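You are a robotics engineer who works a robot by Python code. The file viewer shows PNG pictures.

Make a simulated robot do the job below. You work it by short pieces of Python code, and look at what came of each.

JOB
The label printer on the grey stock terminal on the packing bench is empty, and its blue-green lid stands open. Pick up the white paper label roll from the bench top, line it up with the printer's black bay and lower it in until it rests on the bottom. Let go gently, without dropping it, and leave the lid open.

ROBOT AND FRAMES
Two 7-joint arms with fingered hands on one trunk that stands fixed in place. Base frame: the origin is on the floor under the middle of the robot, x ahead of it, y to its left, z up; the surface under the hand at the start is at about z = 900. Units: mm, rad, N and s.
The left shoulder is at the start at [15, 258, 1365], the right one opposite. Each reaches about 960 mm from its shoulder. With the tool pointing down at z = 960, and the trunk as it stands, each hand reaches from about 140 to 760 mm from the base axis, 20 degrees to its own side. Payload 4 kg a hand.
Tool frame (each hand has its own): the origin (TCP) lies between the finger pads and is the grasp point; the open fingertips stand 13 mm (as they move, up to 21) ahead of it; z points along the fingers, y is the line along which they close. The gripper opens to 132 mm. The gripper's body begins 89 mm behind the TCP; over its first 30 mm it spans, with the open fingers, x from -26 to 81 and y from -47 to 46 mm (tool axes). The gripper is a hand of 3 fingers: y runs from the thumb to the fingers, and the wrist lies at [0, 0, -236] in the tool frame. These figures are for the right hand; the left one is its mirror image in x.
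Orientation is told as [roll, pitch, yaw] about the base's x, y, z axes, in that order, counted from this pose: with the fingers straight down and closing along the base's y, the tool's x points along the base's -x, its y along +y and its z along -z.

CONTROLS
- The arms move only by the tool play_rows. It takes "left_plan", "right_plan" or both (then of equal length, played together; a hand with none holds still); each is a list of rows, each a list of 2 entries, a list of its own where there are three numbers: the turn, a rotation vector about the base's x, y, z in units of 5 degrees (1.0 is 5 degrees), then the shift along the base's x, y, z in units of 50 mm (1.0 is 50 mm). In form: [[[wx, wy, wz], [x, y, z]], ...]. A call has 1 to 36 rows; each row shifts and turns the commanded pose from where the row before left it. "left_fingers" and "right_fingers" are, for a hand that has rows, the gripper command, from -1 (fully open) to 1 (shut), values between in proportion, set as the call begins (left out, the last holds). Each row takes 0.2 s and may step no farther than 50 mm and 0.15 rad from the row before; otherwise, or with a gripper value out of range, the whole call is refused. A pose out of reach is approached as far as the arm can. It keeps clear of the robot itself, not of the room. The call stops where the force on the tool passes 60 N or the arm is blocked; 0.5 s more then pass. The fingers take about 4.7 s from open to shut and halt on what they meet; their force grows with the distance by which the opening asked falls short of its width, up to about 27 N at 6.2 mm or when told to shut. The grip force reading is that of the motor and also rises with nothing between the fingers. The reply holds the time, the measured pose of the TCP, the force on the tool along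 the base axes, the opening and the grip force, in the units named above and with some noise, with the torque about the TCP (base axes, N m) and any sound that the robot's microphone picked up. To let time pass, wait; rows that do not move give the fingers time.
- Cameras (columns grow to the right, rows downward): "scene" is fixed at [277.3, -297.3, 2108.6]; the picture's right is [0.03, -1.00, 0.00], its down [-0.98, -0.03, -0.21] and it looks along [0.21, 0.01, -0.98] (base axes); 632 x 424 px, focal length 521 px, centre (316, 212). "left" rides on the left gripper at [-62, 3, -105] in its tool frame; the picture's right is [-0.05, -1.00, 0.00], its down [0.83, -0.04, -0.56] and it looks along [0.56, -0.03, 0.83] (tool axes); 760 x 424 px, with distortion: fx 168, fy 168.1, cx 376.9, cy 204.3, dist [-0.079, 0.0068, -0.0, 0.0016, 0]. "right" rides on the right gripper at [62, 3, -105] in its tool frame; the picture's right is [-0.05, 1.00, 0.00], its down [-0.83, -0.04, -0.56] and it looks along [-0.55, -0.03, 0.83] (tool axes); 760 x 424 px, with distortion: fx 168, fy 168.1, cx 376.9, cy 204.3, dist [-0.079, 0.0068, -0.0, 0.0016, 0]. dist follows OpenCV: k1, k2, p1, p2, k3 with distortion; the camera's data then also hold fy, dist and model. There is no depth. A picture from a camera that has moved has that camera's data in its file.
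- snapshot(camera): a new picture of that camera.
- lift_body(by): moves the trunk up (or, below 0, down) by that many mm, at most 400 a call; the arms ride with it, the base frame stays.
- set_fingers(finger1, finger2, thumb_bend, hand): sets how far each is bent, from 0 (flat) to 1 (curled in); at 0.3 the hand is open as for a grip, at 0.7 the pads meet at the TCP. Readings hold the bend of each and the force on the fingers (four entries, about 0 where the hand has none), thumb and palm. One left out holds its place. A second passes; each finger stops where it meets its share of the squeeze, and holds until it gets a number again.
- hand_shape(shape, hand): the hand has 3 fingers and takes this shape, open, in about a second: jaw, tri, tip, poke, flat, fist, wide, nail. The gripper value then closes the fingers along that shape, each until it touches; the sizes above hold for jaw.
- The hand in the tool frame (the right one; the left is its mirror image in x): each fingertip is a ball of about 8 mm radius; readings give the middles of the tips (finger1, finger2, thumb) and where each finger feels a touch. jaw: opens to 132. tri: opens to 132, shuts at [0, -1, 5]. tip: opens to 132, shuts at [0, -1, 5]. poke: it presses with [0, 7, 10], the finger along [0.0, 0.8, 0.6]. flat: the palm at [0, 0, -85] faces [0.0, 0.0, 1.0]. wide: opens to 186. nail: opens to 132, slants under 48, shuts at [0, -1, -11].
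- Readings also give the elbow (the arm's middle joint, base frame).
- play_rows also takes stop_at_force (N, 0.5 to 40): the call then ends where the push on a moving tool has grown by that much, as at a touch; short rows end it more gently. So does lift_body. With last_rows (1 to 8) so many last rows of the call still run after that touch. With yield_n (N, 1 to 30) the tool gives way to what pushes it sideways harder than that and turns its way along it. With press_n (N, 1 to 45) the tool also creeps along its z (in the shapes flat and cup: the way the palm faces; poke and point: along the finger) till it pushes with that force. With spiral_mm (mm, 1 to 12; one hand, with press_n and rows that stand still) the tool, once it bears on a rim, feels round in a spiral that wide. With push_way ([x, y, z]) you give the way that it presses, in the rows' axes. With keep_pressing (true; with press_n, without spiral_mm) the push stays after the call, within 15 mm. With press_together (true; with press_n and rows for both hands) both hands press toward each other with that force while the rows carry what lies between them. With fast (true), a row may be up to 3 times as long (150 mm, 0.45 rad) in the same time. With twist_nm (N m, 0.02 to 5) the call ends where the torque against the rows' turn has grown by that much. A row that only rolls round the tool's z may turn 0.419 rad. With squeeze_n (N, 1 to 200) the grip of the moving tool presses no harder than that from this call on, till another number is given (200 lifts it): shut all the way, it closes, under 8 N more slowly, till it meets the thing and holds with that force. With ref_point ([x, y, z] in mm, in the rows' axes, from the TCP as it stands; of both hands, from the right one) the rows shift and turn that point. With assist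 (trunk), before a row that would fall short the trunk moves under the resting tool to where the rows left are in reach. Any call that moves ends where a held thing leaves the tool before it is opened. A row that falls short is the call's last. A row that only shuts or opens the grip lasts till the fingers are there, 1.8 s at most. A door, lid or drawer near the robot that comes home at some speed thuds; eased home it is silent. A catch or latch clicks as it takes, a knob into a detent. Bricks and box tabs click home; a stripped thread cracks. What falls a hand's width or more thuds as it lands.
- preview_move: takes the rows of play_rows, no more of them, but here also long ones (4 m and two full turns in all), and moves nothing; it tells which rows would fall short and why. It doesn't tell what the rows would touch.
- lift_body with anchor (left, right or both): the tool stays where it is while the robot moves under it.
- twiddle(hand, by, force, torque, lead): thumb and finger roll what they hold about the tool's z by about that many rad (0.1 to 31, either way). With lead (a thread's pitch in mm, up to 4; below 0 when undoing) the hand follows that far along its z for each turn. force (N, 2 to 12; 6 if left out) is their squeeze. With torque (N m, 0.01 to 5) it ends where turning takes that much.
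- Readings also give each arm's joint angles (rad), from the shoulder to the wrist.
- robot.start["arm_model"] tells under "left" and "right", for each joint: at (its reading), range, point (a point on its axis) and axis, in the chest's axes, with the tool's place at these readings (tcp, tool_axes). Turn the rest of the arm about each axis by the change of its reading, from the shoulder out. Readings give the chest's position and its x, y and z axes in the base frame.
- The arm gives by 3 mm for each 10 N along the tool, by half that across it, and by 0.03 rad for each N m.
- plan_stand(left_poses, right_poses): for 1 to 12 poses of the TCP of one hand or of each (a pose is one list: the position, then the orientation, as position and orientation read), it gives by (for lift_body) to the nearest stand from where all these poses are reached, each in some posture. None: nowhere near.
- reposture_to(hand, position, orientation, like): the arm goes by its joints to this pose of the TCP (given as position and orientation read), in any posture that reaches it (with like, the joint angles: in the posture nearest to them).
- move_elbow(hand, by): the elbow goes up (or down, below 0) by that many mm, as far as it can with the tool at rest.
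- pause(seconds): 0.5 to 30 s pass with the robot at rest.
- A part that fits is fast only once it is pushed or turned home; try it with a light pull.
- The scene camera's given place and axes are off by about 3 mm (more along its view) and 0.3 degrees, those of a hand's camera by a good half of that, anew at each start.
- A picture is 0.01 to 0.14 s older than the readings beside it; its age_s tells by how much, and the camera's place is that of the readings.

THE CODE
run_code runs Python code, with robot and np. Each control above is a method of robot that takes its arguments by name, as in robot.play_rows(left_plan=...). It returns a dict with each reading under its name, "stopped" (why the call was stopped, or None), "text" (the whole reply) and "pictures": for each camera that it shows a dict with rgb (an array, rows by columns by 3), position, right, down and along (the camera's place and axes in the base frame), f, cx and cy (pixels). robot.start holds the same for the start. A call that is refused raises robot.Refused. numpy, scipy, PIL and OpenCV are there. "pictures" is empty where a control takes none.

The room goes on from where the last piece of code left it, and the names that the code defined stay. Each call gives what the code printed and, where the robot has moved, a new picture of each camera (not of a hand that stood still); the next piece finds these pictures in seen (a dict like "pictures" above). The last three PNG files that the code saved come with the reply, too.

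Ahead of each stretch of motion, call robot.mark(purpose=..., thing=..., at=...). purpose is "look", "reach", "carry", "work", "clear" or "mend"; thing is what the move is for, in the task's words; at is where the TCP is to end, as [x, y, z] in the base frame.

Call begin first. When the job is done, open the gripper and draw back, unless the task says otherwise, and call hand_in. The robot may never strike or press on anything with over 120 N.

Request:
begin()

```text
The code runs in /workdir/runs/start0.
time: 0.0
left_position: [410.8, -57.7, 1425.2]
left_orientation: [0.001, 0.001, 0.001]
left_force: [0.3, -0.2, -0.1]
left_ft_torque: [-0.01, 0.01, 0.02]
left_width: 132.0
left_grasp_force: 0.1
left_shape: jaw
left_bend: [0.3, 0.3, 0.3]
left_finger forces: [0.0, 0.1, 0.1, 0.0, 0.0, 0.1]
left_fingertips: [[-12.3, 73.5, 5.3], [11.5, 74.3, 5.1], [0.3, -75.4, 4.2]]
left_joint angles: [2.101, 0.166, -1.475, 1.253, -1.126, 1.881, -0.387]
left_elbow: [309.1, 282.3, 1533.3]
right_position: [397.6, -444.5, 1500.4]
right_orientation: [0.001, 0.0, 0.001]
right_force: [0.2, -0.1, 0.4]
right_ft_torque: [-0.04, 0.0, 0.03]
right_width: 131.7
right_grasp_force: 0.2
right_shape: jaw
right_bend: [0.3, 0.3, 0.3]
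right_finger forces: [0.0, 0.0, 0.0, 0.1, 0.1, 0.1]
right_fingertips: [[11.9, 74.1, 4.6], [-11.6, 74.2, 5.4], [-0.2, -74.9, 4.1]]
right_joint angles: [0.049, 2.417, 0.134, 1.398, -0.738, 1.822, 1.555]
right_elbow: [38.2, -479.0, 1622.4]
trunk travel left (down, up): [-390.0, 72.0]
chest position: [-20.7, -1.7, 1364.0]
chest axes: [[0.9999, 0.0, -0.017], [0.0, 1.0, 0.0018], [0.017, -0.0018, 0.9999]]
at 0 s; pictures: scene, right, left
```

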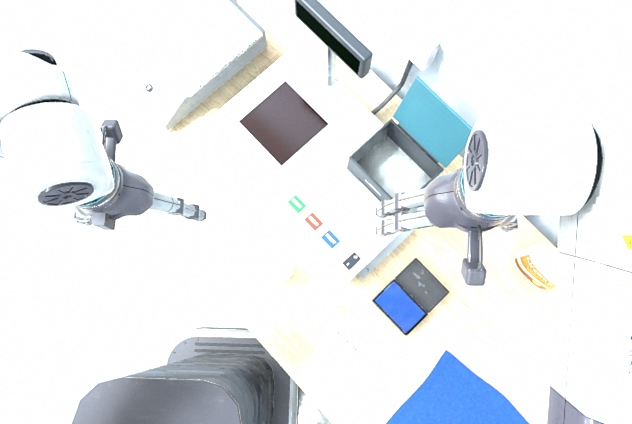

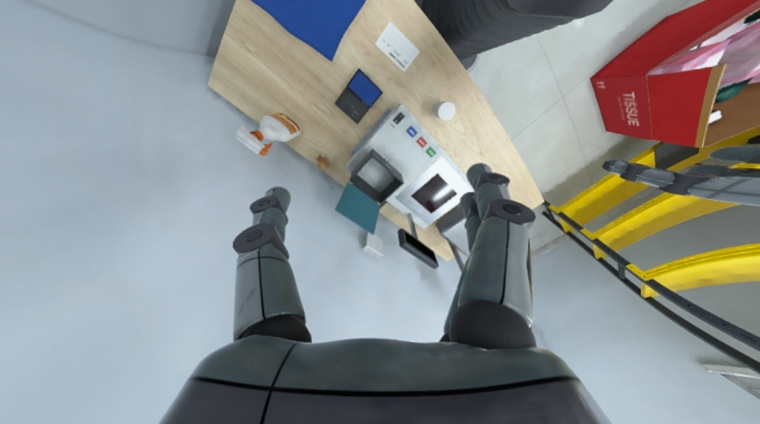

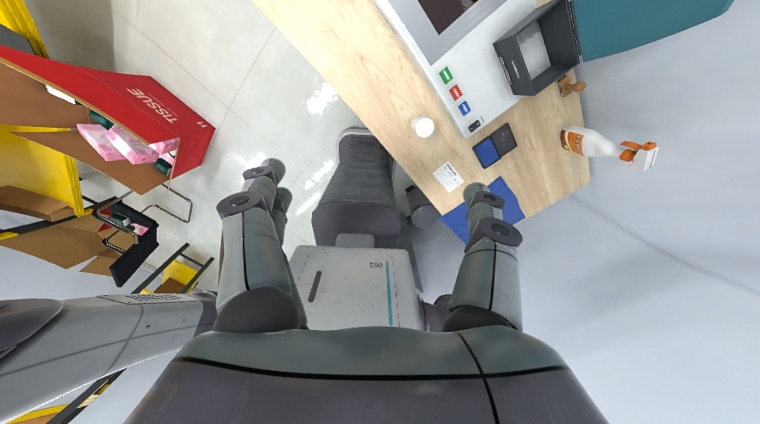

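```python
from PIL import Image
import cv2
S=robot.start
print(S.keys())
P=S['pictures']
for k,v in P.items():
    print(k,{a:(b if a!='rgb' else b.shape) for a,b in v.items()})
print(S['arm_model'])
def crop(p,x0,y0,x1,y1,s,name,gamma=1):
    im=p['rgb'][y0:y1,x0:x1]
    if gamma!=1: im=(255*(im/255.)**gamma).astype(np.uint8)
    im=cv2.resize(im,None,fx=s,fy=s,interpolation=cv2.INTER_CUBIC)
    Image.fromarray(im).save(name)
crop(P['scene'],230,50,500,360,4,'a.png',3)
crop(P['right'],320,70,490,250,6,'b.png')
crop(P['left'],390,0,610,160,6,'c.png')
```

```text
dict_keys(['stopped', 'text', 'time', 'left_position', 'left_orientation', 'left_force', 'left_ft_torque', 'left_width', 'left_grasp_force', 'left_shape', 'left_bend', 'left_finger forces', 'left_fingertips', 'left_joint angles', 'left_elbow', 'right_position', 'right_orientation', 'right_force', 'right_ft_torque', 'right_width', 'right_grasp_force', 'right_shape', 'right_bend', 'right_finger forces', 'right_fingertips', 'right_joint angles', 'right_elbow', 'trunk travel left (down, up)', 'chest position', 'chest axes', 'pictures', 'arm_model'])
scene {'position': array([ 277.3, -297.3, 2108.6]), 'right': array([ 0.026 , -0.9997,  0.    ]), 'down': array([-0.9765, -0.0254, -0.2138]), 'along': array([ 0.2137,  0.0055, -0.9769]), 'f': 520.7, 'cx': 316.0, 'cy': 212.0, 'age_s': 0.039, 'rgb': (424, 632, 3)}
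right {'position': array([ 335.9, -443. , 1604.2]), 'right': array([ 5.330e-02,  9.985e-01, -9.000e-04]), 'down': array([ 0.8314, -0.0438,  0.5539]), 'along': array([ 0.5531, -0.0303, -0.8326]), 'f': 168.0, 'cx': 376.9, 'cy': 204.3, 'fy': 168.1, 'dist': array([-0.079 ,  0.0068, -0.    ,  0.0016,  0.    ]), 'model': 'radial', 'age_s': 0.023, 'rgb': (424, 760, 3)}
left {'position': array([ 473.8,  -55.1, 1528.8]), 'right': array([ 5.300e-02, -9.986e-01, -1.000e-04]), 'down': array([-0.8296, -0.0441,  0.5567]), 'along': array([-0.5558, -0.0294, -0.8307]), 'f': 168.0, 'cx': 376.9, 'cy': 204.3, 'fy': 168.1, 'dist': array([-0.079 ,  0.0068, -0.    ,  0.0016,  0.    ]), 'model': 'radial', 'age_s': 0.034, 'rgb': (424, 760, 3)}
{'left': {'at': [2.10068, 0.16563, -1.4755, 1.25245, -1.12591, 1.88146, -0.38676], 'range': [[-1.15192, 2.96706], [-0.40143, 2.56563], [-2.56563, 2.56563], [0.03491, 2.51327], [-2.86234, 2.86234], [-2.00713, 2.00713], [-3.00197, 3.00197]], 'point': [[36.8, 187.0, 0.5], [36.8, 260.6, 0.4], [123.4, 277.5, 51.4], [328.4, 285.9, 175.6], [395.1, 195.7, 226.4], [424.6, -51.9, 305.2], [425.6, -52.1, 250.2]], 'axis': [[0.0, -1.0, 0.0018], [-0.5075, 0.0015, 0.8617], [-0.8499, -0.1658, -0.5002], [0.5187, -0.0953, -0.8496], [-0.3545, 0.8804, -0.3152], [0.9255, 0.3784, 0.016], [-0.0185, 0.0032, 0.9998]], 'slides': [False, False, False, False, False, False, False], 'tcp': [429.0, -52.6, 68.9], 'tool_axes': [[-0.9998, -0.0014, -0.0185], [-0.0013, 1.0, -0.0032], [0.0185, -0.0032, -0.9998]]}, 'right': {'at': [0.04974, 2.41746, 0.13404, 1.39766, -0.7388, 1.82143, 1.55491], 'range': [[-1.15192, 2.96706], [-0.40143, 2.56563], [-2.56563, 2.56563], [0.03491, 2.51327], [-2.86234, 2.86234], [-2.00713, 2.00713], [-3.00197, 3.00197]], 'point': [[36.8, -182.2, 1.2], [36.8, -255.8,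 1.3], [32.8, -323.2, 77.6], [54.6, -477.2, 260.2], [162.9, -500.1, 314.4], [407.9, -438.8, 381.9], [409.0, -438.9, 326.9]], 'axis': [[0.0, -1.0, 0.0018], [-0.9986, -0.0001, -0.052], [-0.039, -0.6612, 0.7492], [-0.1676, 0.7435, 0.6474], [0.9636, -0.0151, 0.2668], [0.0163, 0.9999, -0.0022], [0.0194, -0.0025, -0.9998]], 'slides': [False, False, False, False, False, False, False], 'tcp': [412.5, -439.3, 145.6], 'tool_axes': [[-0.9998, 0.0003, -0.0194], [0.0004, 1.0, -0.0025], [0.0194, -0.0025, -0.9998]]}}
at 0 s; pictures: a.png, b.png, c.png
```

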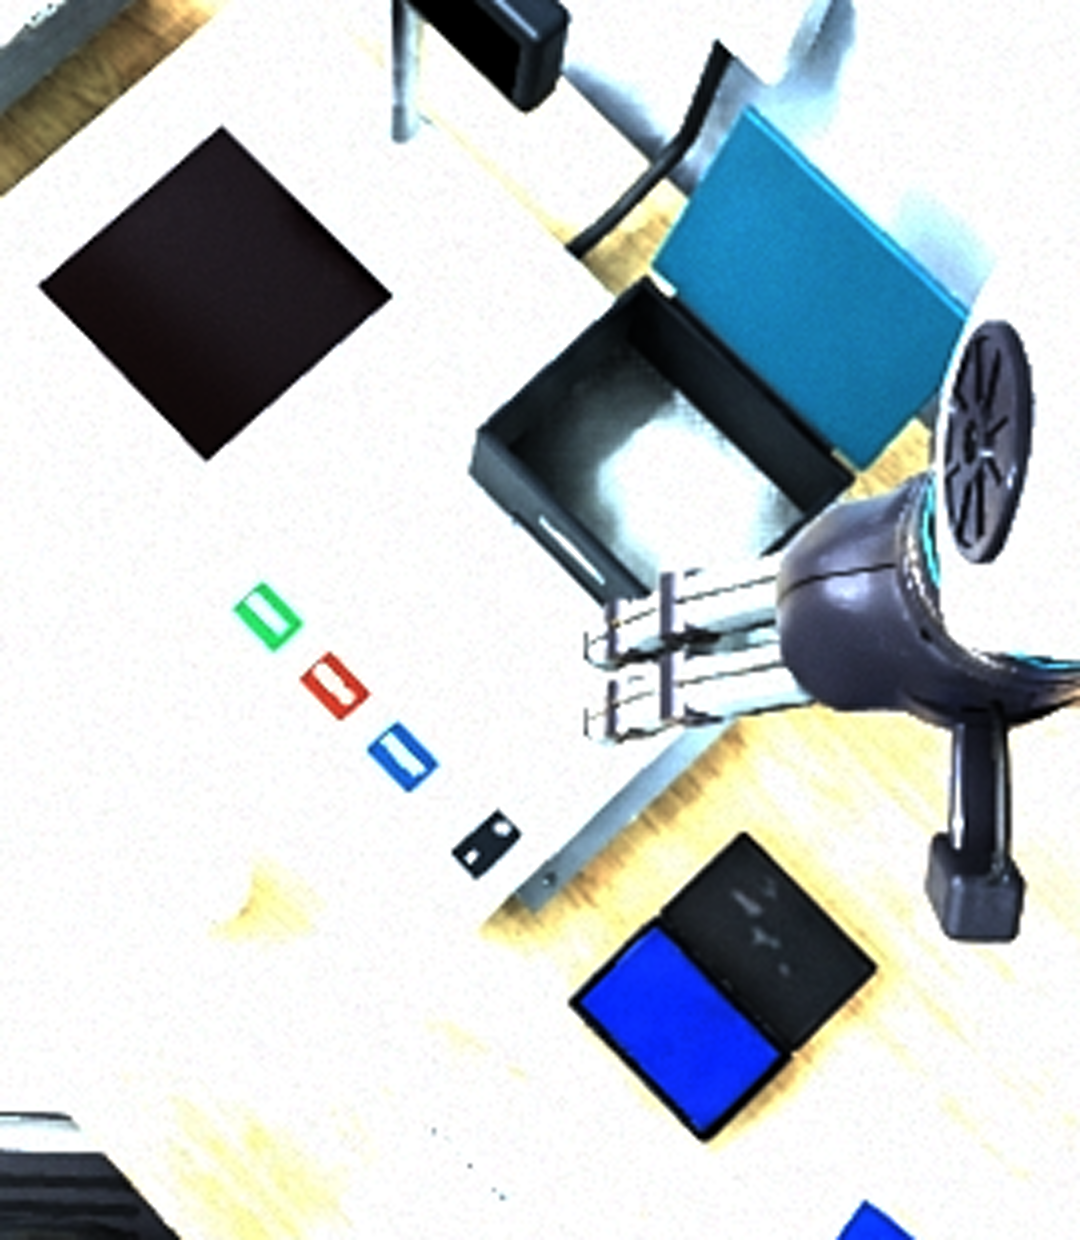

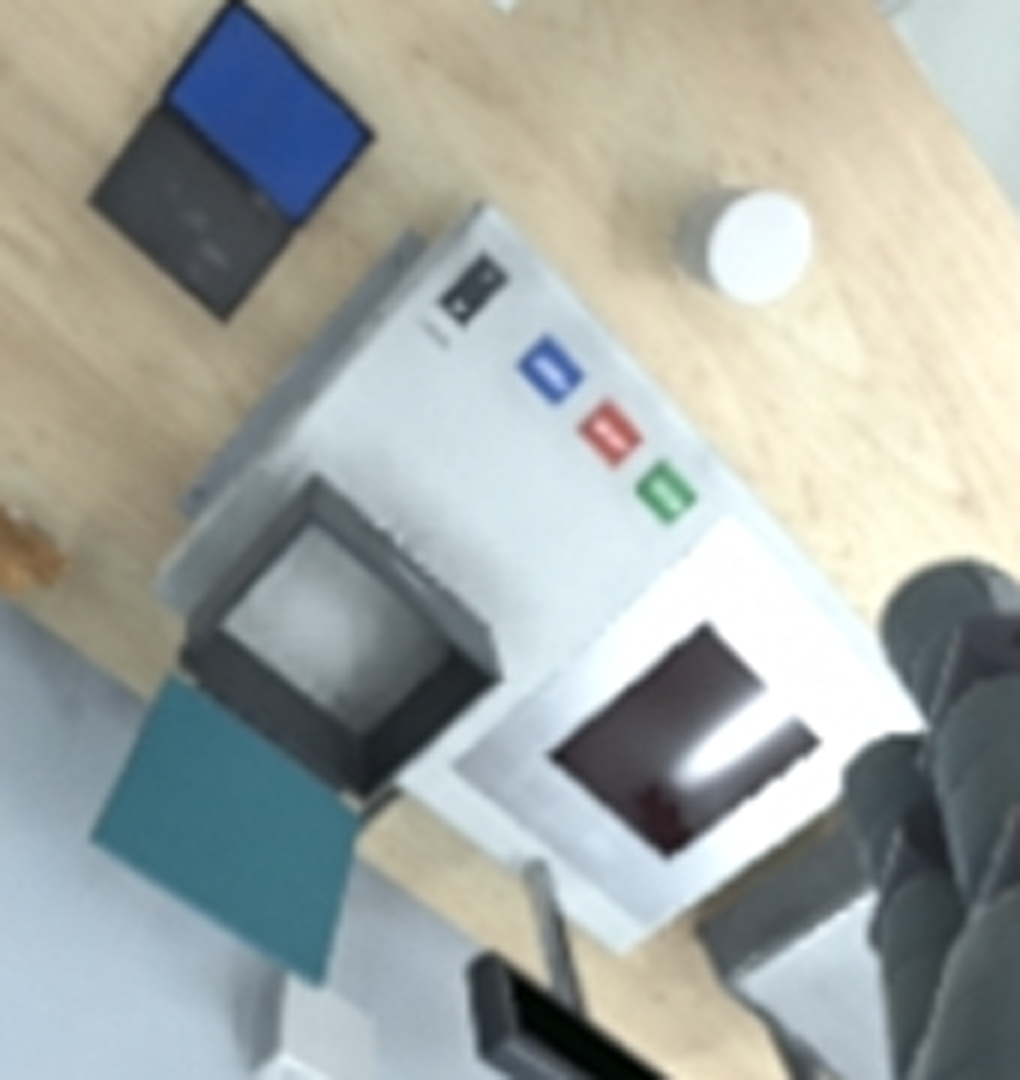

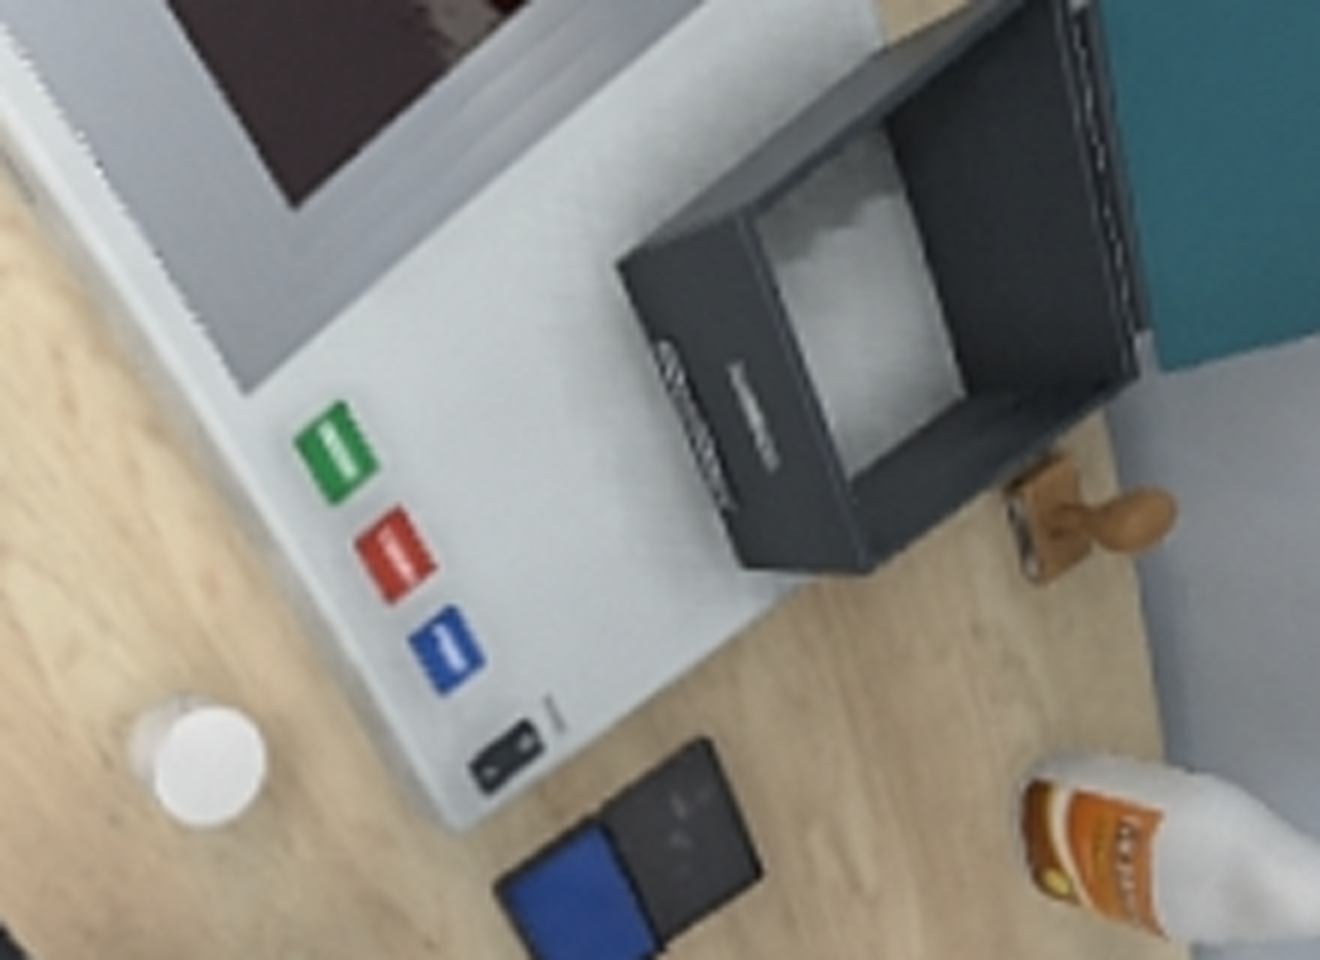

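```python
def ray(p,u,v):
    if 'dist' in p:
        K=np.array([[p['f'],0,p['cx']],[0,p['fy'],p['cy']],[0,0,1.]])
        x,y=cv2.undistortPointsIter(np.array([[[u,v]]],float),K,np.array(p['dist'],float),None,None,(cv2.TERM_CRITERIA_COUNT|cv2.TERM_CRITERIA_EPS,100,1e-9))[0,0]
    else:
        x=(u-p['cx'])/p['f']; y=(v-p['cy'])/p['f']
    d=x*np.array(p['right'])+y*np.array(p['down'])+np.array(p['along'])
    return np.array(p['position'],float),d/np.linalg.norm(d)
def proj(p,X):
    X=np.atleast_2d(X)-p['position']
    c=np.stack([X@p['right'],X@p['down'],X@p['along']],1)
    x=c[:,0]/c[:,2];y=c[:,1]/c[:,2]
    if 'dist' in p:
        k1,k2,p1,p2,k3=p['dist'];r2=x*x+y*y
        s=1+k1*r2+k2*r2**2+k3*r2**3
        x,y=x*s+2*p1*x*y+p2*(r2+2*x*x), y*s+p1*(r2+2*y*y)+2*p2*x*y
    return np.stack([p['cx']+p['f']*x,p['cy']+p.get('fy',p['f'])*y],1)
def tri(*obs):
    A=np.zeros((3,3));b=np.zeros(3);R=[ray(*o) for o in obs]
    for o,d in R:
        M=np.eye(3)-np.outer(d,d);A+=M;b+=M@o
    X=np.linalg.solve(A,b)
    return X.round(1),[round(float(np.linalg.norm(np.cross(X-o,d))),1) for o,d in R]
def onz(p,u,v,z):
    o,d=ray(p,u,v);return o+d*(z-o[2])/d[2]
sc=lambda u,v:(P['scene'],230+(u+.5)/4-.5,50+(v+.5)/4-.5)
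ri=lambda u,v:(P['right'],320+(u+.5)/6-.5,70+(v+.5)/6-.5)
le=lambda u,v:(P['left'],390+(u+.5)/6-.5,0+(v+.5)/6-.5)
print('green',tri(sc(267,617),ri(665,491),le(336,452)))
print('red',tri(sc(334,686),ri(609,433),le(395,555)))
print('blue',tri(sc(402,757),ri(549,370),le(446,650)))
print('rolltop',tri(ri(759,246),le(209,765)))
print('bay front-left top',tri(sc(481,430),ri(499,678),le(745,212)))
print('bay front-right top',tri(ri(316,476),le(868,572)))
print('bay back-right top',tri(sc(853,481),ri(182,660),le(1139,378)))
print('bay back-left top',tri(sc(645,277),ri(362,802)))
print('bay front-left bottom',tri(sc(470,472),ri(490,628),le(617,265)))
print('bay in back-left bottom',tri(sc(628,339),ri(362,736),le(888,120)))
print('bay in back-right bottom',tri(ri(222,628),le(966,396)))
print('pad',tri(sc(570,1002),ri(375,135),le(494,885)),tri(sc(745,831),ri(225,322),le(706,735)),tri(sc(878,967),ri(90,203),le(764,873)))
print('lid',tri(sc(750,106),ri(322,984)))
print('term corner',tri(ri(485,203),le(455,832)))
```

```text
green (array([ 540.2, -245.5,  952.4]), [7.6, 7.3, 0.7])
red (array([ 500.7, -285. ,  954. ]), [7.7, 6.8, 1.0])
blue (array([ 461.2, -324.3,  952.9]), [7.8, 6.6, 1.2])
rolltop (array([ 391.9, -208.8,  959.7]), [3.6, 3.6])
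bay front-left top (array([ 630.2, -361.7, 1031.5]), [6.0, 6.4, 1.6])
bay front-right top (array([ 504. , -470.6, 1029.2]), [12.3, 12.3])
bay back-right top (array([ 604.8, -560. , 1036.3]), [6.4, 6.5, 1.4])
bay back-left top (array([ 745.3, -454.7,  983.8]), [3.2, 3.2])
bay front-left bottom (array([ 629.5, -358.7,  952.5]), [7.5, 5.6, 2.2])
bay in back-left bottom (array([ 697.5, -449.6,  976.6]), [13.5, 5.2, 8.5])
bay in back-right bottom (array([ 601.9, -539.4,  974.1]), [2.6, 2.6])
pad (array([ 330.9, -424.2,  896.8]), [7.7, 7.3, 1.3]) (array([ 431.4, -526. ,  896.8]), [8.4, 7.5, 1.1]) (array([ 355.7, -600.8,  900.2]), [7.2, 6.7, 1.0])
lid (array([ 769.3, -483.4, 1148.8]), [3.6, 3.6])
term corner (array([ 364.9, -364.4,  937.8]), [3.0, 3.0])
at 0 s; pictures: none, as the robot has not moved
```

```python
for n,a,b in [('green',ri(665,491),le(336,452)),('red',ri(609,433),le(395,555)),('blue',ri(549,370),le(446,650)),('FLtop',ri(499,678),le(745,212)),('BRtop',ri(182,660),le(1139,378)),('pad',ri(375,135),le(494,885)),('FRbot',ri(316,476),le(745,566))]:
    print(n,tri(a,b))
def avg(cam,n=6):
    L=[robot.snapshot(camera=cam)['pictures'][cam] for i in range(n)]
    p=dict(L[0]);p['rgb']=np.mean([l['rgb'] for l in L],0).round().astype(np.uint8)
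    for k in ['position','right','down','along']: p[k]=np.mean([l[k] for l in L],0)
    return p
L0=avg('left');R0=avg('right');S0=avg('scene')
crop(L0,400,105,450,150,20,'a.png')
crop(R0,420,88,470,133,20,'b.png')
crop(S0,250,240,340,320,10,'c.png',8)
for f,pts in [(le,[(152,765),(267,765),(209,704),(209,827)]),(ri,[(706,246),(813,246),(759,189),(759,303)])]:
    print([onz(*f(*q),960).round(1) for q in pts])
print(robot.plan_stand(right_poses=[[392,-209,940,0,0,-0.785],[392,-209,1100,0,0,-0.785],[617,-460,1100,0,0,-0.785],[617,-460,990,0,0,-0.785]])['text'])
```

```text
green (array([ 536.7, -245.6,  950.7]), [3.5, 3.5])
red (array([ 497.2, -285.4,  951.3]), [2.8, 2.8])
blue (array([ 457.6, -324.9,  949.4]), [2.5, 2.5])
FLtop (array([ 626.8, -361.7, 1031.9]), [3.5, 3.5])
BRtop (array([ 601.1, -558.7, 1037.2]), [3.4, 3.4])
pad (array([ 326.3, -425.7,  890.3]), [3.0, 3.0])
FRbot (array([ 514.5, -471.6,  950.2]), [1.5, 1.5])
[array([ 393.3, -179.6,  960. ]), array([ 397.6, -240.7,  960. ]), array([ 424.9, -204.1,  960. ]), array([ 363.8, -216. ,  960. ])]
[array([ 387.8, -238.6,  960. ]), array([ 389.1, -175.9,  960. ]), array([ 358.9, -211.8,  960. ]), array([ 419.4, -203.3,  960. ])]
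by: -200.0
at 0 s; pictures: scene, a.png, b.png, c.png
```

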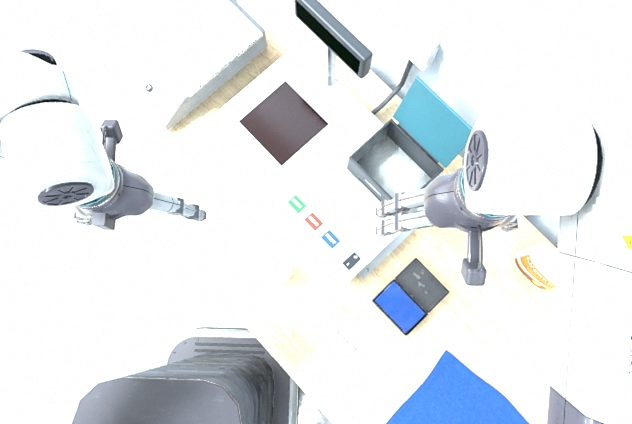

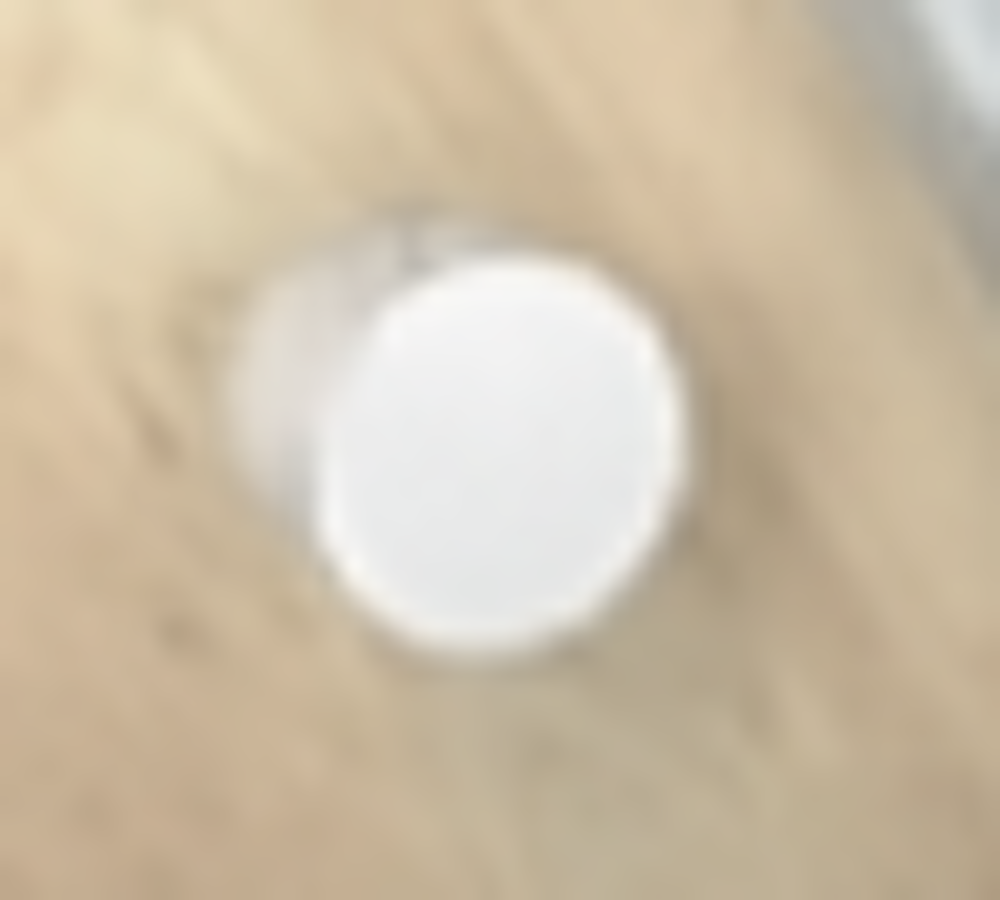

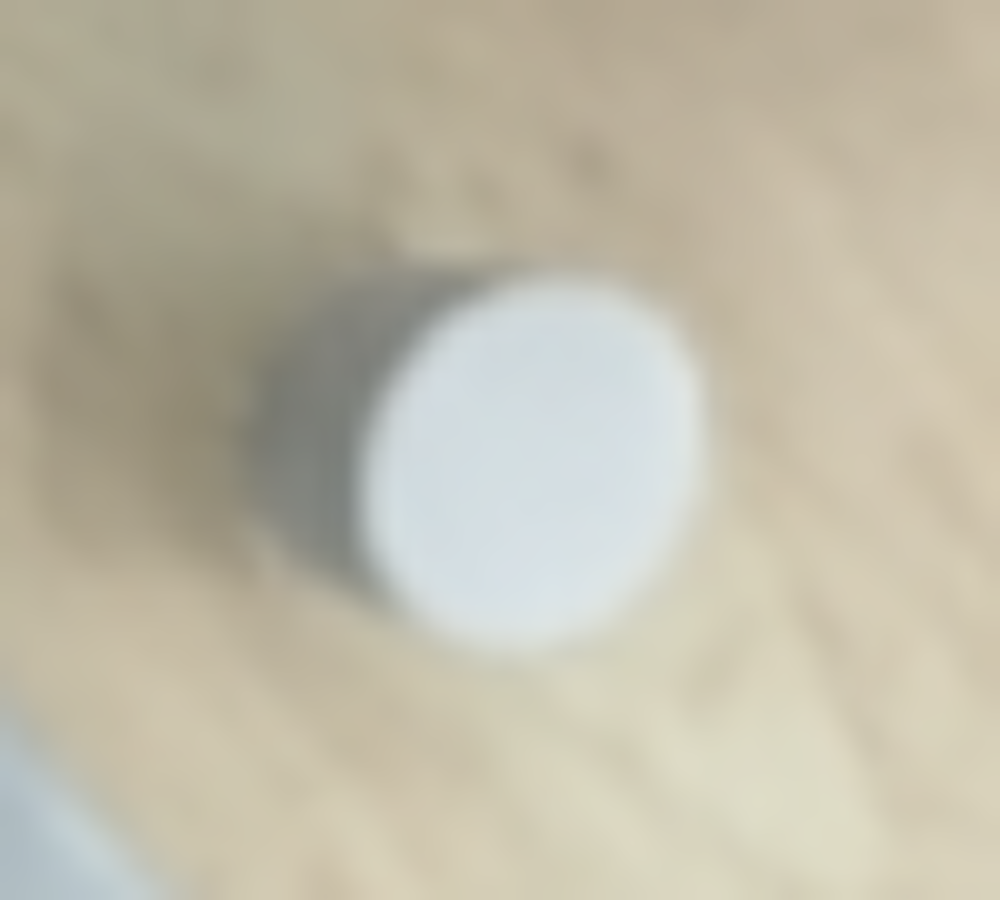

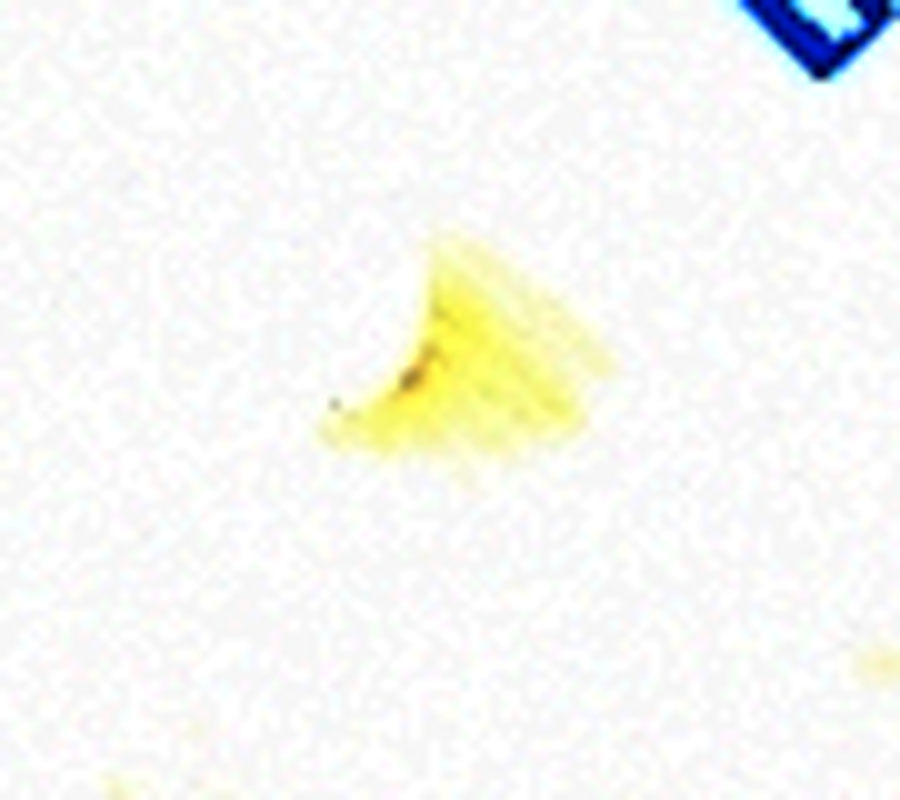

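```python
from scipy.spatial.transform import Rotation as Rot
U=np.radians(5)
def row(dyaw,d): return [[0,0,dyaw/U],list(np.array(d,float)/50)]
p0=np.array(S['right_position'])
W=[np.array(w,float) for w in [[392,-209,1030],[392,-209,938],[392,-209,1100],[617,-460,1100],[617,-460,990]]]
rows=[row(-0.785,W[0]-p0)]+[row(0,W[i+1]-W[i]) for i in range(4)]
print(robot.preview_move(right_plan=rows)['text'])
for w in W:
    print(w,robot.plan_stand(right_poses=[list(w)+[0,0,-0.785]])['text'])
```

```text
right hand would fall short: row 1, 2, 3, 5 (row 1: joint 2, 7 at its end (1 is at the shoulder); short by 49.0 mm and 0.07 rad; another posture of the arm reaches the last pose; with assist the robot looks for a place from which the rows are in reach)
right fingertips at the last pose, as now bent (base frame): [[658.0, -398.0, 986.0], [675.0, -415.0, 986.0], [561.0, -512.0, 987.0]]
[ 392. -209. 1030.] by: 0.0
[ 392. -209.  938.] by: 0.0
[ 392. -209. 1100.] by: 0.0
[ 617. -460. 1100.] by: -200.0
[ 617. -460.  990.] by: -200.0
at 0 s; pictures: scene
```

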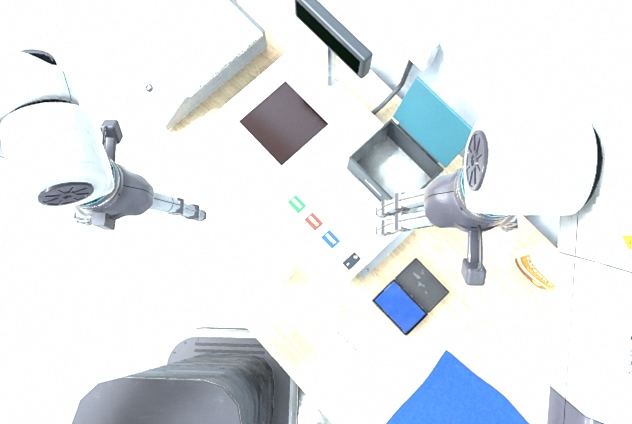

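```python
from scipy.optimize import least_squares
AM=S['arm_model']
CP=np.array(S['chest position']);CA=np.array(S['chest axes']).T
def fk(q,h='right',CP=CP,CA=CA):
    m=AM[h];R=np.eye(3);t=np.zeros(3);pts=[]
    for i in range(7):
        a=np.array(m['axis'][i]);p=np.array(m['point'][i])
        pts.append(R@p+t)
        Ri=Rot.from_rotvec(a/np.linalg.norm(a)*(q[i]-m['at'][i])).as_matrix()
        t=R@(p-Ri@p)+t;R=R@Ri
    return CA@(R@m['tcp']+t)+CP, CA@R@np.array(m['tool_axes']).T, [CA@p+CP for p in pts]
R0t=np.diag([-1.,1,-1])
def Rof(o): return Rot.from_euler('xyz',o).as_matrix()@R0t
def ik(p,R,q0,h='right',w=0.0,CP=CP):
    rg=np.array(AM[h]['range'])
    def f(q):
        a,b,_=fk(q,h,CP)
        return np.r_[a-p,300*Rot.from_matrix(b@R.T).as_rotvec(),w*(q-q0)]
    r=least_squares(f,np.clip(q0,rg[:,0]+.011,rg[:,1]-.011),bounds=(rg[:,0]+.01,rg[:,1]-.01),max_nfev=60)
    return r.x,np.linalg.norm(r.fun[:6])
q0=np.array(AM['right']['at'])
print(fk(q0)[0],np.round(fk(q0)[2]))
rng=np.random.default_rng(0)
rg=np.array(AM['right']['range'])
np.set_printoptions(suppress=True,linewidth=150)
for w in [W[0],W[4]]:
  for yaw in [-0.785,0,0.785]:
    sols=[]
    for i in range(25):
        q,e=ik(w,Rof([0,0,yaw]),rng.uniform(rg[:,0],rg[:,1]),w=0.05)
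        if e<1: sols.append(q)
    print(w,yaw,len(sols))
    sols.sort(key=lambda q:-np.min(np.minimum(q-rg[:,0],rg[:,1]-q)))
    for q in sols[:7]: print('   ',q.round(2),fk(q)[2][3].round())
```

```text
[ 394.23395 -441.26208 1501.7822 ] [[  16. -184. 1364.]
 [  16. -258. 1364.]
 [  13. -325. 1440.]
 [  38. -479. 1622.]
 [ 148. -502. 1675.]
 [ 394. -441. 1738.]
 [ 394. -441. 1683.]]
[ 392. -209. 1030.] -0.785 7
    [ 0.6   0.88 -0.86  2.33  1.06 -1.85  0.37] [ 162. -504. 1180.]
    [-0.97  2.4   0.58  1.99 -1.35  0.91 -2.97] [ 249. -474. 1488.]
    [ 1.2   1.03 -1.38  1.99 -1.81  1.52 -2.97] [ 205. -532. 1293.]
    [-1.14  2.22  0.83  2.35  1.46 -1.11  0.58] [ 229. -514. 1435.]
    [ 1.06  1.01 -1.22  2.   -1.86  1.58 -2.99] [ 199. -530. 1270.]
    [ 0.43  0.73 -0.68  2.32  0.92 -2.    0.28] [ 145. -469. 1130.]
    [ 0.43  0.73 -0.68  2.32  0.92 -2.    0.28] [ 145. -469. 1130.]
[ 392. -209. 1030.] 0 9
    [ 1.51  1.02 -1.74  1.99 -1.71  1.38  2.55] [ 218. -531. 1343.]
    [ 1.86  0.94 -2.15  1.99 -1.57  1.18  2.57] [ 233. -517. 1407.]
    [ 0.87  1.   -1.14  2.34  1.17 -1.68 -0.34] [ 180. -528. 1238.]
    [ 1.83  0.99 -2.14  2.35  1.41 -1.22 -0.22] [ 222. -528. 1398.]
    [-1.01  2.36  0.64  1.99 -1.39  0.96  2.54] [ 247. -482. 1476.]
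    [-1.04  2.33  0.69  1.99 -1.42  0.99  2.55] [ 245. -489. 1466.]
    [-0.85  2.55  0.41  2.   -1.19  0.75  2.46] [ 255. -437. 1530.]
[ 392. -209. 1030.] 0.785 9
    [ 1.43  1.03 -1.65  1.99 -1.73  1.41  1.76] [ 215. -532. 1331.]
    [ 1.22  1.03 -1.41  1.99 -1.8   1.51  1.74] [ 207. -532. 1297.]
    [ 1.17  1.03 -1.35  1.99 -1.82  1.53  1.74] [ 204. -532. 1289.]
    [ 0.95  0.99 -1.1   2.   -1.9   1.64  1.7 ] [ 194. -526. 1252.]
    [ 1.99  0.88 -2.31  1.99 -1.49  1.09  1.78] [ 240. -505. 1437.]
    [ 0.78  0.97 -1.05  2.34  1.14 -1.73 -1.14] [ 175. -523. 1221.]
    [ 1.78  1.01 -2.09  2.35  1.4  -1.25 -1.01] [ 220. -530. 1389.]
[ 617. -460.  990.] -0.785 15
    [ 1.36  0.91 -1.59  1.28  1.49 -1.35 -0.4 ] [ 245. -505. 1312.]
    [ 1.34  0.87 -1.53  0.87 -1.6   1.36  2.36] [ 253. -496. 1306.]
    [ 1.24  0.86 -1.33  0.87 -1.73  1.42  2.36] [ 250. -494. 1289.]
    [ 1.24  0.86 -1.32  0.87 -1.73  1.42  2.36] [ 250. -494. 1289.]
    [ 1.58  0.84 -2.05  0.88 -1.25  1.21  2.34] [ 265. -490. 1349.]
    [ 1.04  0.8  -0.88  0.89 -2.03  1.54  2.32] [ 244. -484. 1250.]
    [ 0.89  0.75 -0.77  1.25  1.02 -1.65 -0.51] [ 234. -472. 1212.]
[ 617. -460.  990.] 0 13
    [ 1.62  0.87 -2.    1.28  1.72 -1.19 -1.2 ] [ 258. -498. 1359.]
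    [ 1.1   0.82 -1.02  0.88 -1.93  1.5   1.55] [ 246. -488. 1262.]
    [ 1.08  0.86 -1.14  1.27  1.26 -1.51 -1.22] [ 236. -496. 1259.]
    [ 0.85  0.7  -0.67  1.24  0.94 -1.69 -1.33] [ 234. -462. 1200.]
    [ 1.69 -0.17  2.11  1.27  1.29  1.11  0.57] [ 355. -227. 1384.]
    [ 0.9  -0.04  0.84  1.19  2.48  1.8   0.81] [ 293. -266. 1165.]
    [ 1.82  0.76 -2.37  1.26  1.97 -1.04 -1.25] [ 276. -475. 1403.]
[ 617. -460.  990.] 0.785 15
    [ 1.39  0.86 -1.63  0.87 -1.53  1.33  0.79] [ 255. -496. 1315.]
    [ 1.24  0.9  -1.4   1.27  1.4  -1.42 -1.98] [ 240. -504. 1290.]
    [ 1.03  0.79 -0.85  0.89 -2.05  1.55  0.75] [ 244. -483. 1248.]
    [ 0.95  0.74 -0.65  0.91 -2.2   1.62  0.72] [ 242. -474. 1228.]
    [ 0.95  0.74 -0.64  0.91 -2.21  1.62  0.71] [ 242. -473. 1228.]
    [ 0.85  0.7  -0.68  1.24  0.95 -1.69 -2.11] [ 234. -462. 1201.]
    [ 1.69  0.8  -2.28  0.89 -1.08  1.14  0.75] [ 272. -483. 1369.]
at 0 s; pictures: none, as the robot has not moved
```

```python
def show(qt):
    pe=fk(qt)[0];ps=fk(q0)[0];d=(pe-ps)/np.linalg.norm(pe-ps)
    for s in np.linspace(0,1,9):
        p,R,pts=fk(q0+(qt-q0)*s)
        print('  ',p.round(),'off',round(np.linalg.norm(np.cross(p-ps,d))),'z',R[:,2].round(2),'elbow',pts[3].round(),'wrist',pts[5].round())
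for seed in [[1.0,1.0,-1.15,2,-1.9,1.6,2.5],[1.4,1.03,-1.62,1.99,-1.73,1.41,2.55],[0.6,0.85,-0.7,2,-2.1,1.8,2.4]]:
    qt,e=ik(W[0],Rof([0,0,0]),np.array(seed),w=0.05)
    print(qt.round(2),e);show(qt)
for yaw in [0,0.4,0.785]:
    rows=[row(yaw,W[0]-p0),row(0,W[1]-W[0]),row(0,W[2]-W[1]),row(-0.785-yaw,W[3]-W[2]),row(0,W[4]-W[3])]
    print(yaw,robot.preview_move(right_plan=rows)['text'])
```

```text
[ 1.    1.   -1.15  2.   -1.89  1.61  2.5 ] 2.1214180736530163e-07
   [ 394. -441. 1502.] off 0 z [ 0. -0. -1.] elbow [  38. -479. 1622.] wrist [ 394. -441. 1738.]
   [ 372. -510. 1433.] off 95 z [-0.03  0.04 -1.  ] elbow [  15. -524. 1577.] wrist [ 379. -519. 1669.]
   [ 356. -544. 1349.] off 164 z [-0.07  0.08 -0.99] elbow [   4. -560. 1522.] wrist [ 374. -563. 1584.]
   [ 351. -543. 1262.] off 202 z [-0.12  0.11 -0.99] elbow [   7. -584. 1463.] wrist [ 380. -570. 1495.]
   [ 356. -511. 1183.] off 207 z [-0.17  0.13 -0.98] elbow [  25. -596. 1405.] wrist [ 395. -541. 1414.]
   [ 367. -453. 1117.] off 182 z [-0.19  0.11 -0.98] elbow [  55. -596. 1352.] wrist [ 411. -480. 1348.]
   [ 380. -379. 1071.] off 135 z [-0.17  0.08 -0.98] elbow [  97. -584. 1308.] wrist [ 421. -398. 1303.]
   [ 390. -295. 1042.] off 72 z [-0.11  0.03 -0.99] elbow [ 145. -561. 1277.] wrist [ 416. -303. 1277.]
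   [ 392. -209. 1030.] off 0 z [ 0.  0. -1.] elbow [ 196. -528. 1260.] wrist [ 392. -209. 1266.]
[ 1.41  1.03 -1.62  1.99 -1.74  1.42  2.55] 1.3674934298326123e-07
   [ 394. -441. 1502.] off 0 z [ 0. -0. -1.] elbow [  38. -479. 1622.] wrist [ 394. -441. 1738.]
   [ 368. -520. 1435.] off 103 z [ 0.    0.05 -1.  ] elbow [   4. -525. 1576.] wrist [ 367. -533. 1671.]
   [ 352. -557. 1349.] off 176 z [-0.02  0.12 -0.99] elbow [ -12. -560. 1519.] wrist [ 356. -585. 1583.]
   [ 352. -550. 1257.] off 210 z [-0.05  0.18 -0.98] elbow [  -9. -584. 1459.] wrist [ 364. -593. 1489.]
   [ 364. -506. 1176.] off 204 z [-0.09  0.22 -0.97] elbow [  14. -596. 1403.] wrist [ 386. -557. 1406.]
   [ 381. -436. 1114.] off 167 z [-0.12  0.21 -0.97] elbow [  53. -597. 1357.] wrist [ 410. -486. 1343.]
   [ 394. -354. 1072.] off 112 z [-0.13  0.17 -0.98] elbow [ 104. -585. 1328.] wrist [ 424. -393. 1303.]
   [ 398. -274. 1046.] off 52 z [-0.09  0.09 -0.99] elbow [ 160. -563. 1318.] wrist [ 418. -296. 1281.]
   [ 392. -209. 1030.] off 0 z [ 0.  0. -1.] elbow [ 214. -533. 1327.] wrist [ 392. -209. 1266.]
[ 0.63  0.86 -0.71  2.01 -2.08  1.83  2.39] 0.0001841959008155489
   [ 394. -441. 1502.] off 0 z [ 0. -0. -1.] elbow [  38. -479. 1622.] wrist [ 394. -441. 1738.]
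   [ 374. -503. 1427.] off 90 z [-0.06  0.03 -1.  ] elbow [  25. -527. 1573.] wrist [ 389. -509. 1663.]
   [ 359. -533. 1342.] off 157 z [-0.13  0.05 -0.99] elbow [  21. -563. 1515.] wrist [ 390. -546. 1576.]
   [ 350. -533. 1256.] off 196 z [-0.19  0.07 -0.98] elbow [  26. -587. 1452.] wrist [ 396. -549. 1488.]
   [ 350. -506. 1177.] off 206 z [-0.23  0.07 -0.97] elbow [  40. -597. 1387.] wrist [ 406. -521. 1406.]
   [ 358. -455. 1111.] off 188 z [-0.24  0.04 -0.97] elbow [  64. -593. 1325.] wrist [ 415. -465. 1340.]
   [ 370. -385. 1063.] off 145 z [-0.21  0.02 -0.98] elbow [  96. -575. 1268.] wrist [ 419. -389. 1294.]
   [ 383. -302. 1036.] off 81 z [-0.13 -0.01 -0.99] elbow [ 133. -544. 1221.] wrist [ 413. -301. 1270.]
   [ 392. -209. 1030.] off 0 z [ 0.  0. -1.] elbow [ 173. -501. 1184.] wrist [ 392. -209. 1266.]
0 right hand would fall short: row 5 (row 5: joint 1, 2 at its end (1 is at the shoulder); short by 19.0 mm and 0.0 rad; another posture of the arm reaches the last pose; with assist the robot looks for a place from which the rows are in reach)
right fingertips at the last pose, as now bent (base frame): [[658.0, -398.0, 986.0], [675.0, -415.0, 986.0], [561.0, -512.0, 987.0]]
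0.4 right hand would fall short: row 5 (row 5: joint 1, 2 at its end (1 is at the shoulder); short by 22.0 mm and 0.0 rad; another posture of the arm reaches the last pose; with assist the robot looks for a place from which the rows are in reach)
right fingertips at the last pose, as now bent (base frame): [[658.0, -398.0, 986.0], [675.0, -415.0, 986.0], [561.0, -512.0, 987.0]]
0.785 right hand would fall short: row 5 (row 5: joint 1, 2 at its end (1 is at the shoulder); short by 23.0 mm and 0.0 rad; another posture of the arm reaches the last pose; with assist the robot looks for a place from which the rows are in reach)
right fingertips at the last pose, as now bent (base frame): [[658.0, -398.0, 986.0], [675.0, -415.0, 986.0], [561.0, -512.0, 987.0]]
at 0 s; pictures: scene
```

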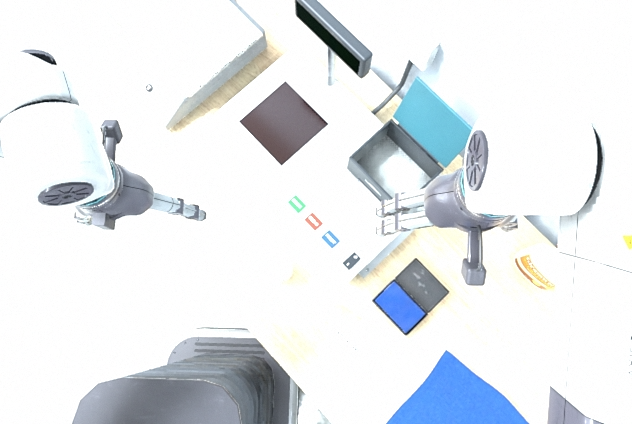

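```python
robot.mark(purpose="reach",thing="white paper label roll",at=[392,-209,1040])
try:
    r=robot.reposture_to(hand="right",position=[392,-209,1040],orientation=[0,0,0],like=[1.05,1.0,-1.2,2.0,-1.87,1.59,2.51])
    print(r['text'])
except robot.Refused as e:
    print('refused',e)
```

```text
time: 4.4
left_position: [410.8, -57.8, 1425.2]
left_orientation: [0.003, 0.003, 0.001]
left_force: [0.2, 0.0, 0.9]
left_ft_torque: [0.01, -0.02, -0.01]
left_width: 132.0
left_grasp_force: 0.1
left_shape: jaw
left_bend: [0.3, 0.3, 0.3]
left_finger forces: [0.0, 0.0, 0.0, 0.0, 0.0, 0.0]
left_fingertips: [[-12.3, 73.5, 5.3], [11.5, 74.3, 5.1], [0.3, -75.4, 4.2]]
left_joint angles: [2.105, 0.162, -1.477, 1.25, -1.122, 1.883, -0.386]
left_elbow: [307.0, 281.6, 1536.4]
right_position: [392.1, -208.9, 1040.1]
right_orientation: [0.003, 0.001, 0.001]
right_force: [0.1, -0.3, -0.3]
right_ft_torque: [0.01, 0.0, -0.02]
right_width: 131.7
right_grasp_force: 0.1
right_shape: jaw
right_bend: [0.3, 0.3, 0.3]
right_finger forces: [0.1, 0.1, 0.0, 0.1, 0.0, 0.1]
right_fingertips: [[11.9, 74.1, 4.6], [-11.6, 74.2, 5.4], [-0.2, -74.9, 4.1]]
right_joint angles: [1.077, 1.014, -1.213, 2.012, -1.841, 1.604, 2.517]
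right_elbow: [198.6, -531.4, 1275.5]
trunk travel left (down, up): [-390.0, 72.0]
chest position: [-20.9, -1.1, 1363.0]
chest axes: [[0.9998, 0.0, -0.0179], [0.0, 1.0, 0.0014], [0.0179, -0.0014, 0.9998]]
at 4 s; pictures: scene, right
```

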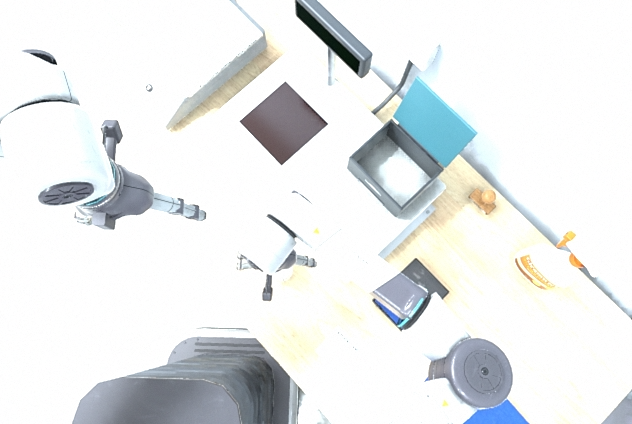

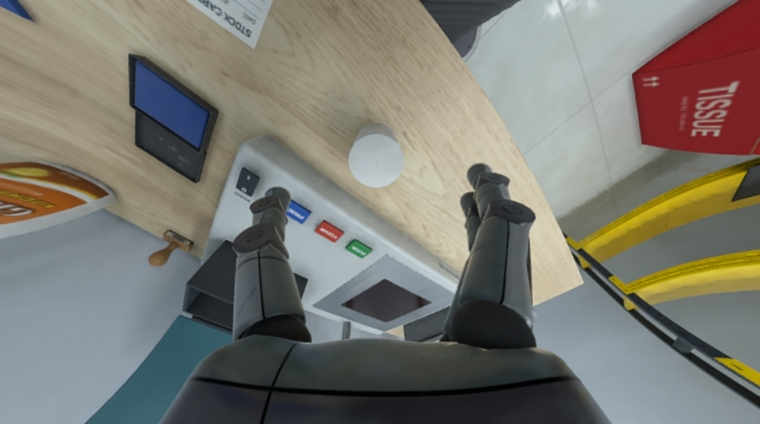

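```python
R1=avg('right');S1=avg('scene');L1=avg('left')
crop(R1,330,110,420,200,10,'a.png')
crop(S1,335,70,490,230,7,'b.png',2)
crop(L1,390,0,610,160,6,'c.png')
print({k:v for k,v in R1.items() if k!='rgb'})
```

```text
{'position': array([ 330.7, -208.8, 1143.4]), 'right': array([0.0521, 0.9986, 0.005 ]), 'down': array([ 0.8313, -0.0462,  0.5539]), 'along': array([ 0.5533, -0.0246, -0.8326]), 'f': 168.0, 'cx': 376.9, 'cy': 204.3, 'fy': 168.1, 'dist': array([-0.079 ,  0.0068, -0.    ,  0.0016,  0.    ]), 'model': 'radial', 'age_s': 0.025}
at 4 s; pictures: a.png, b.png, c.png
```

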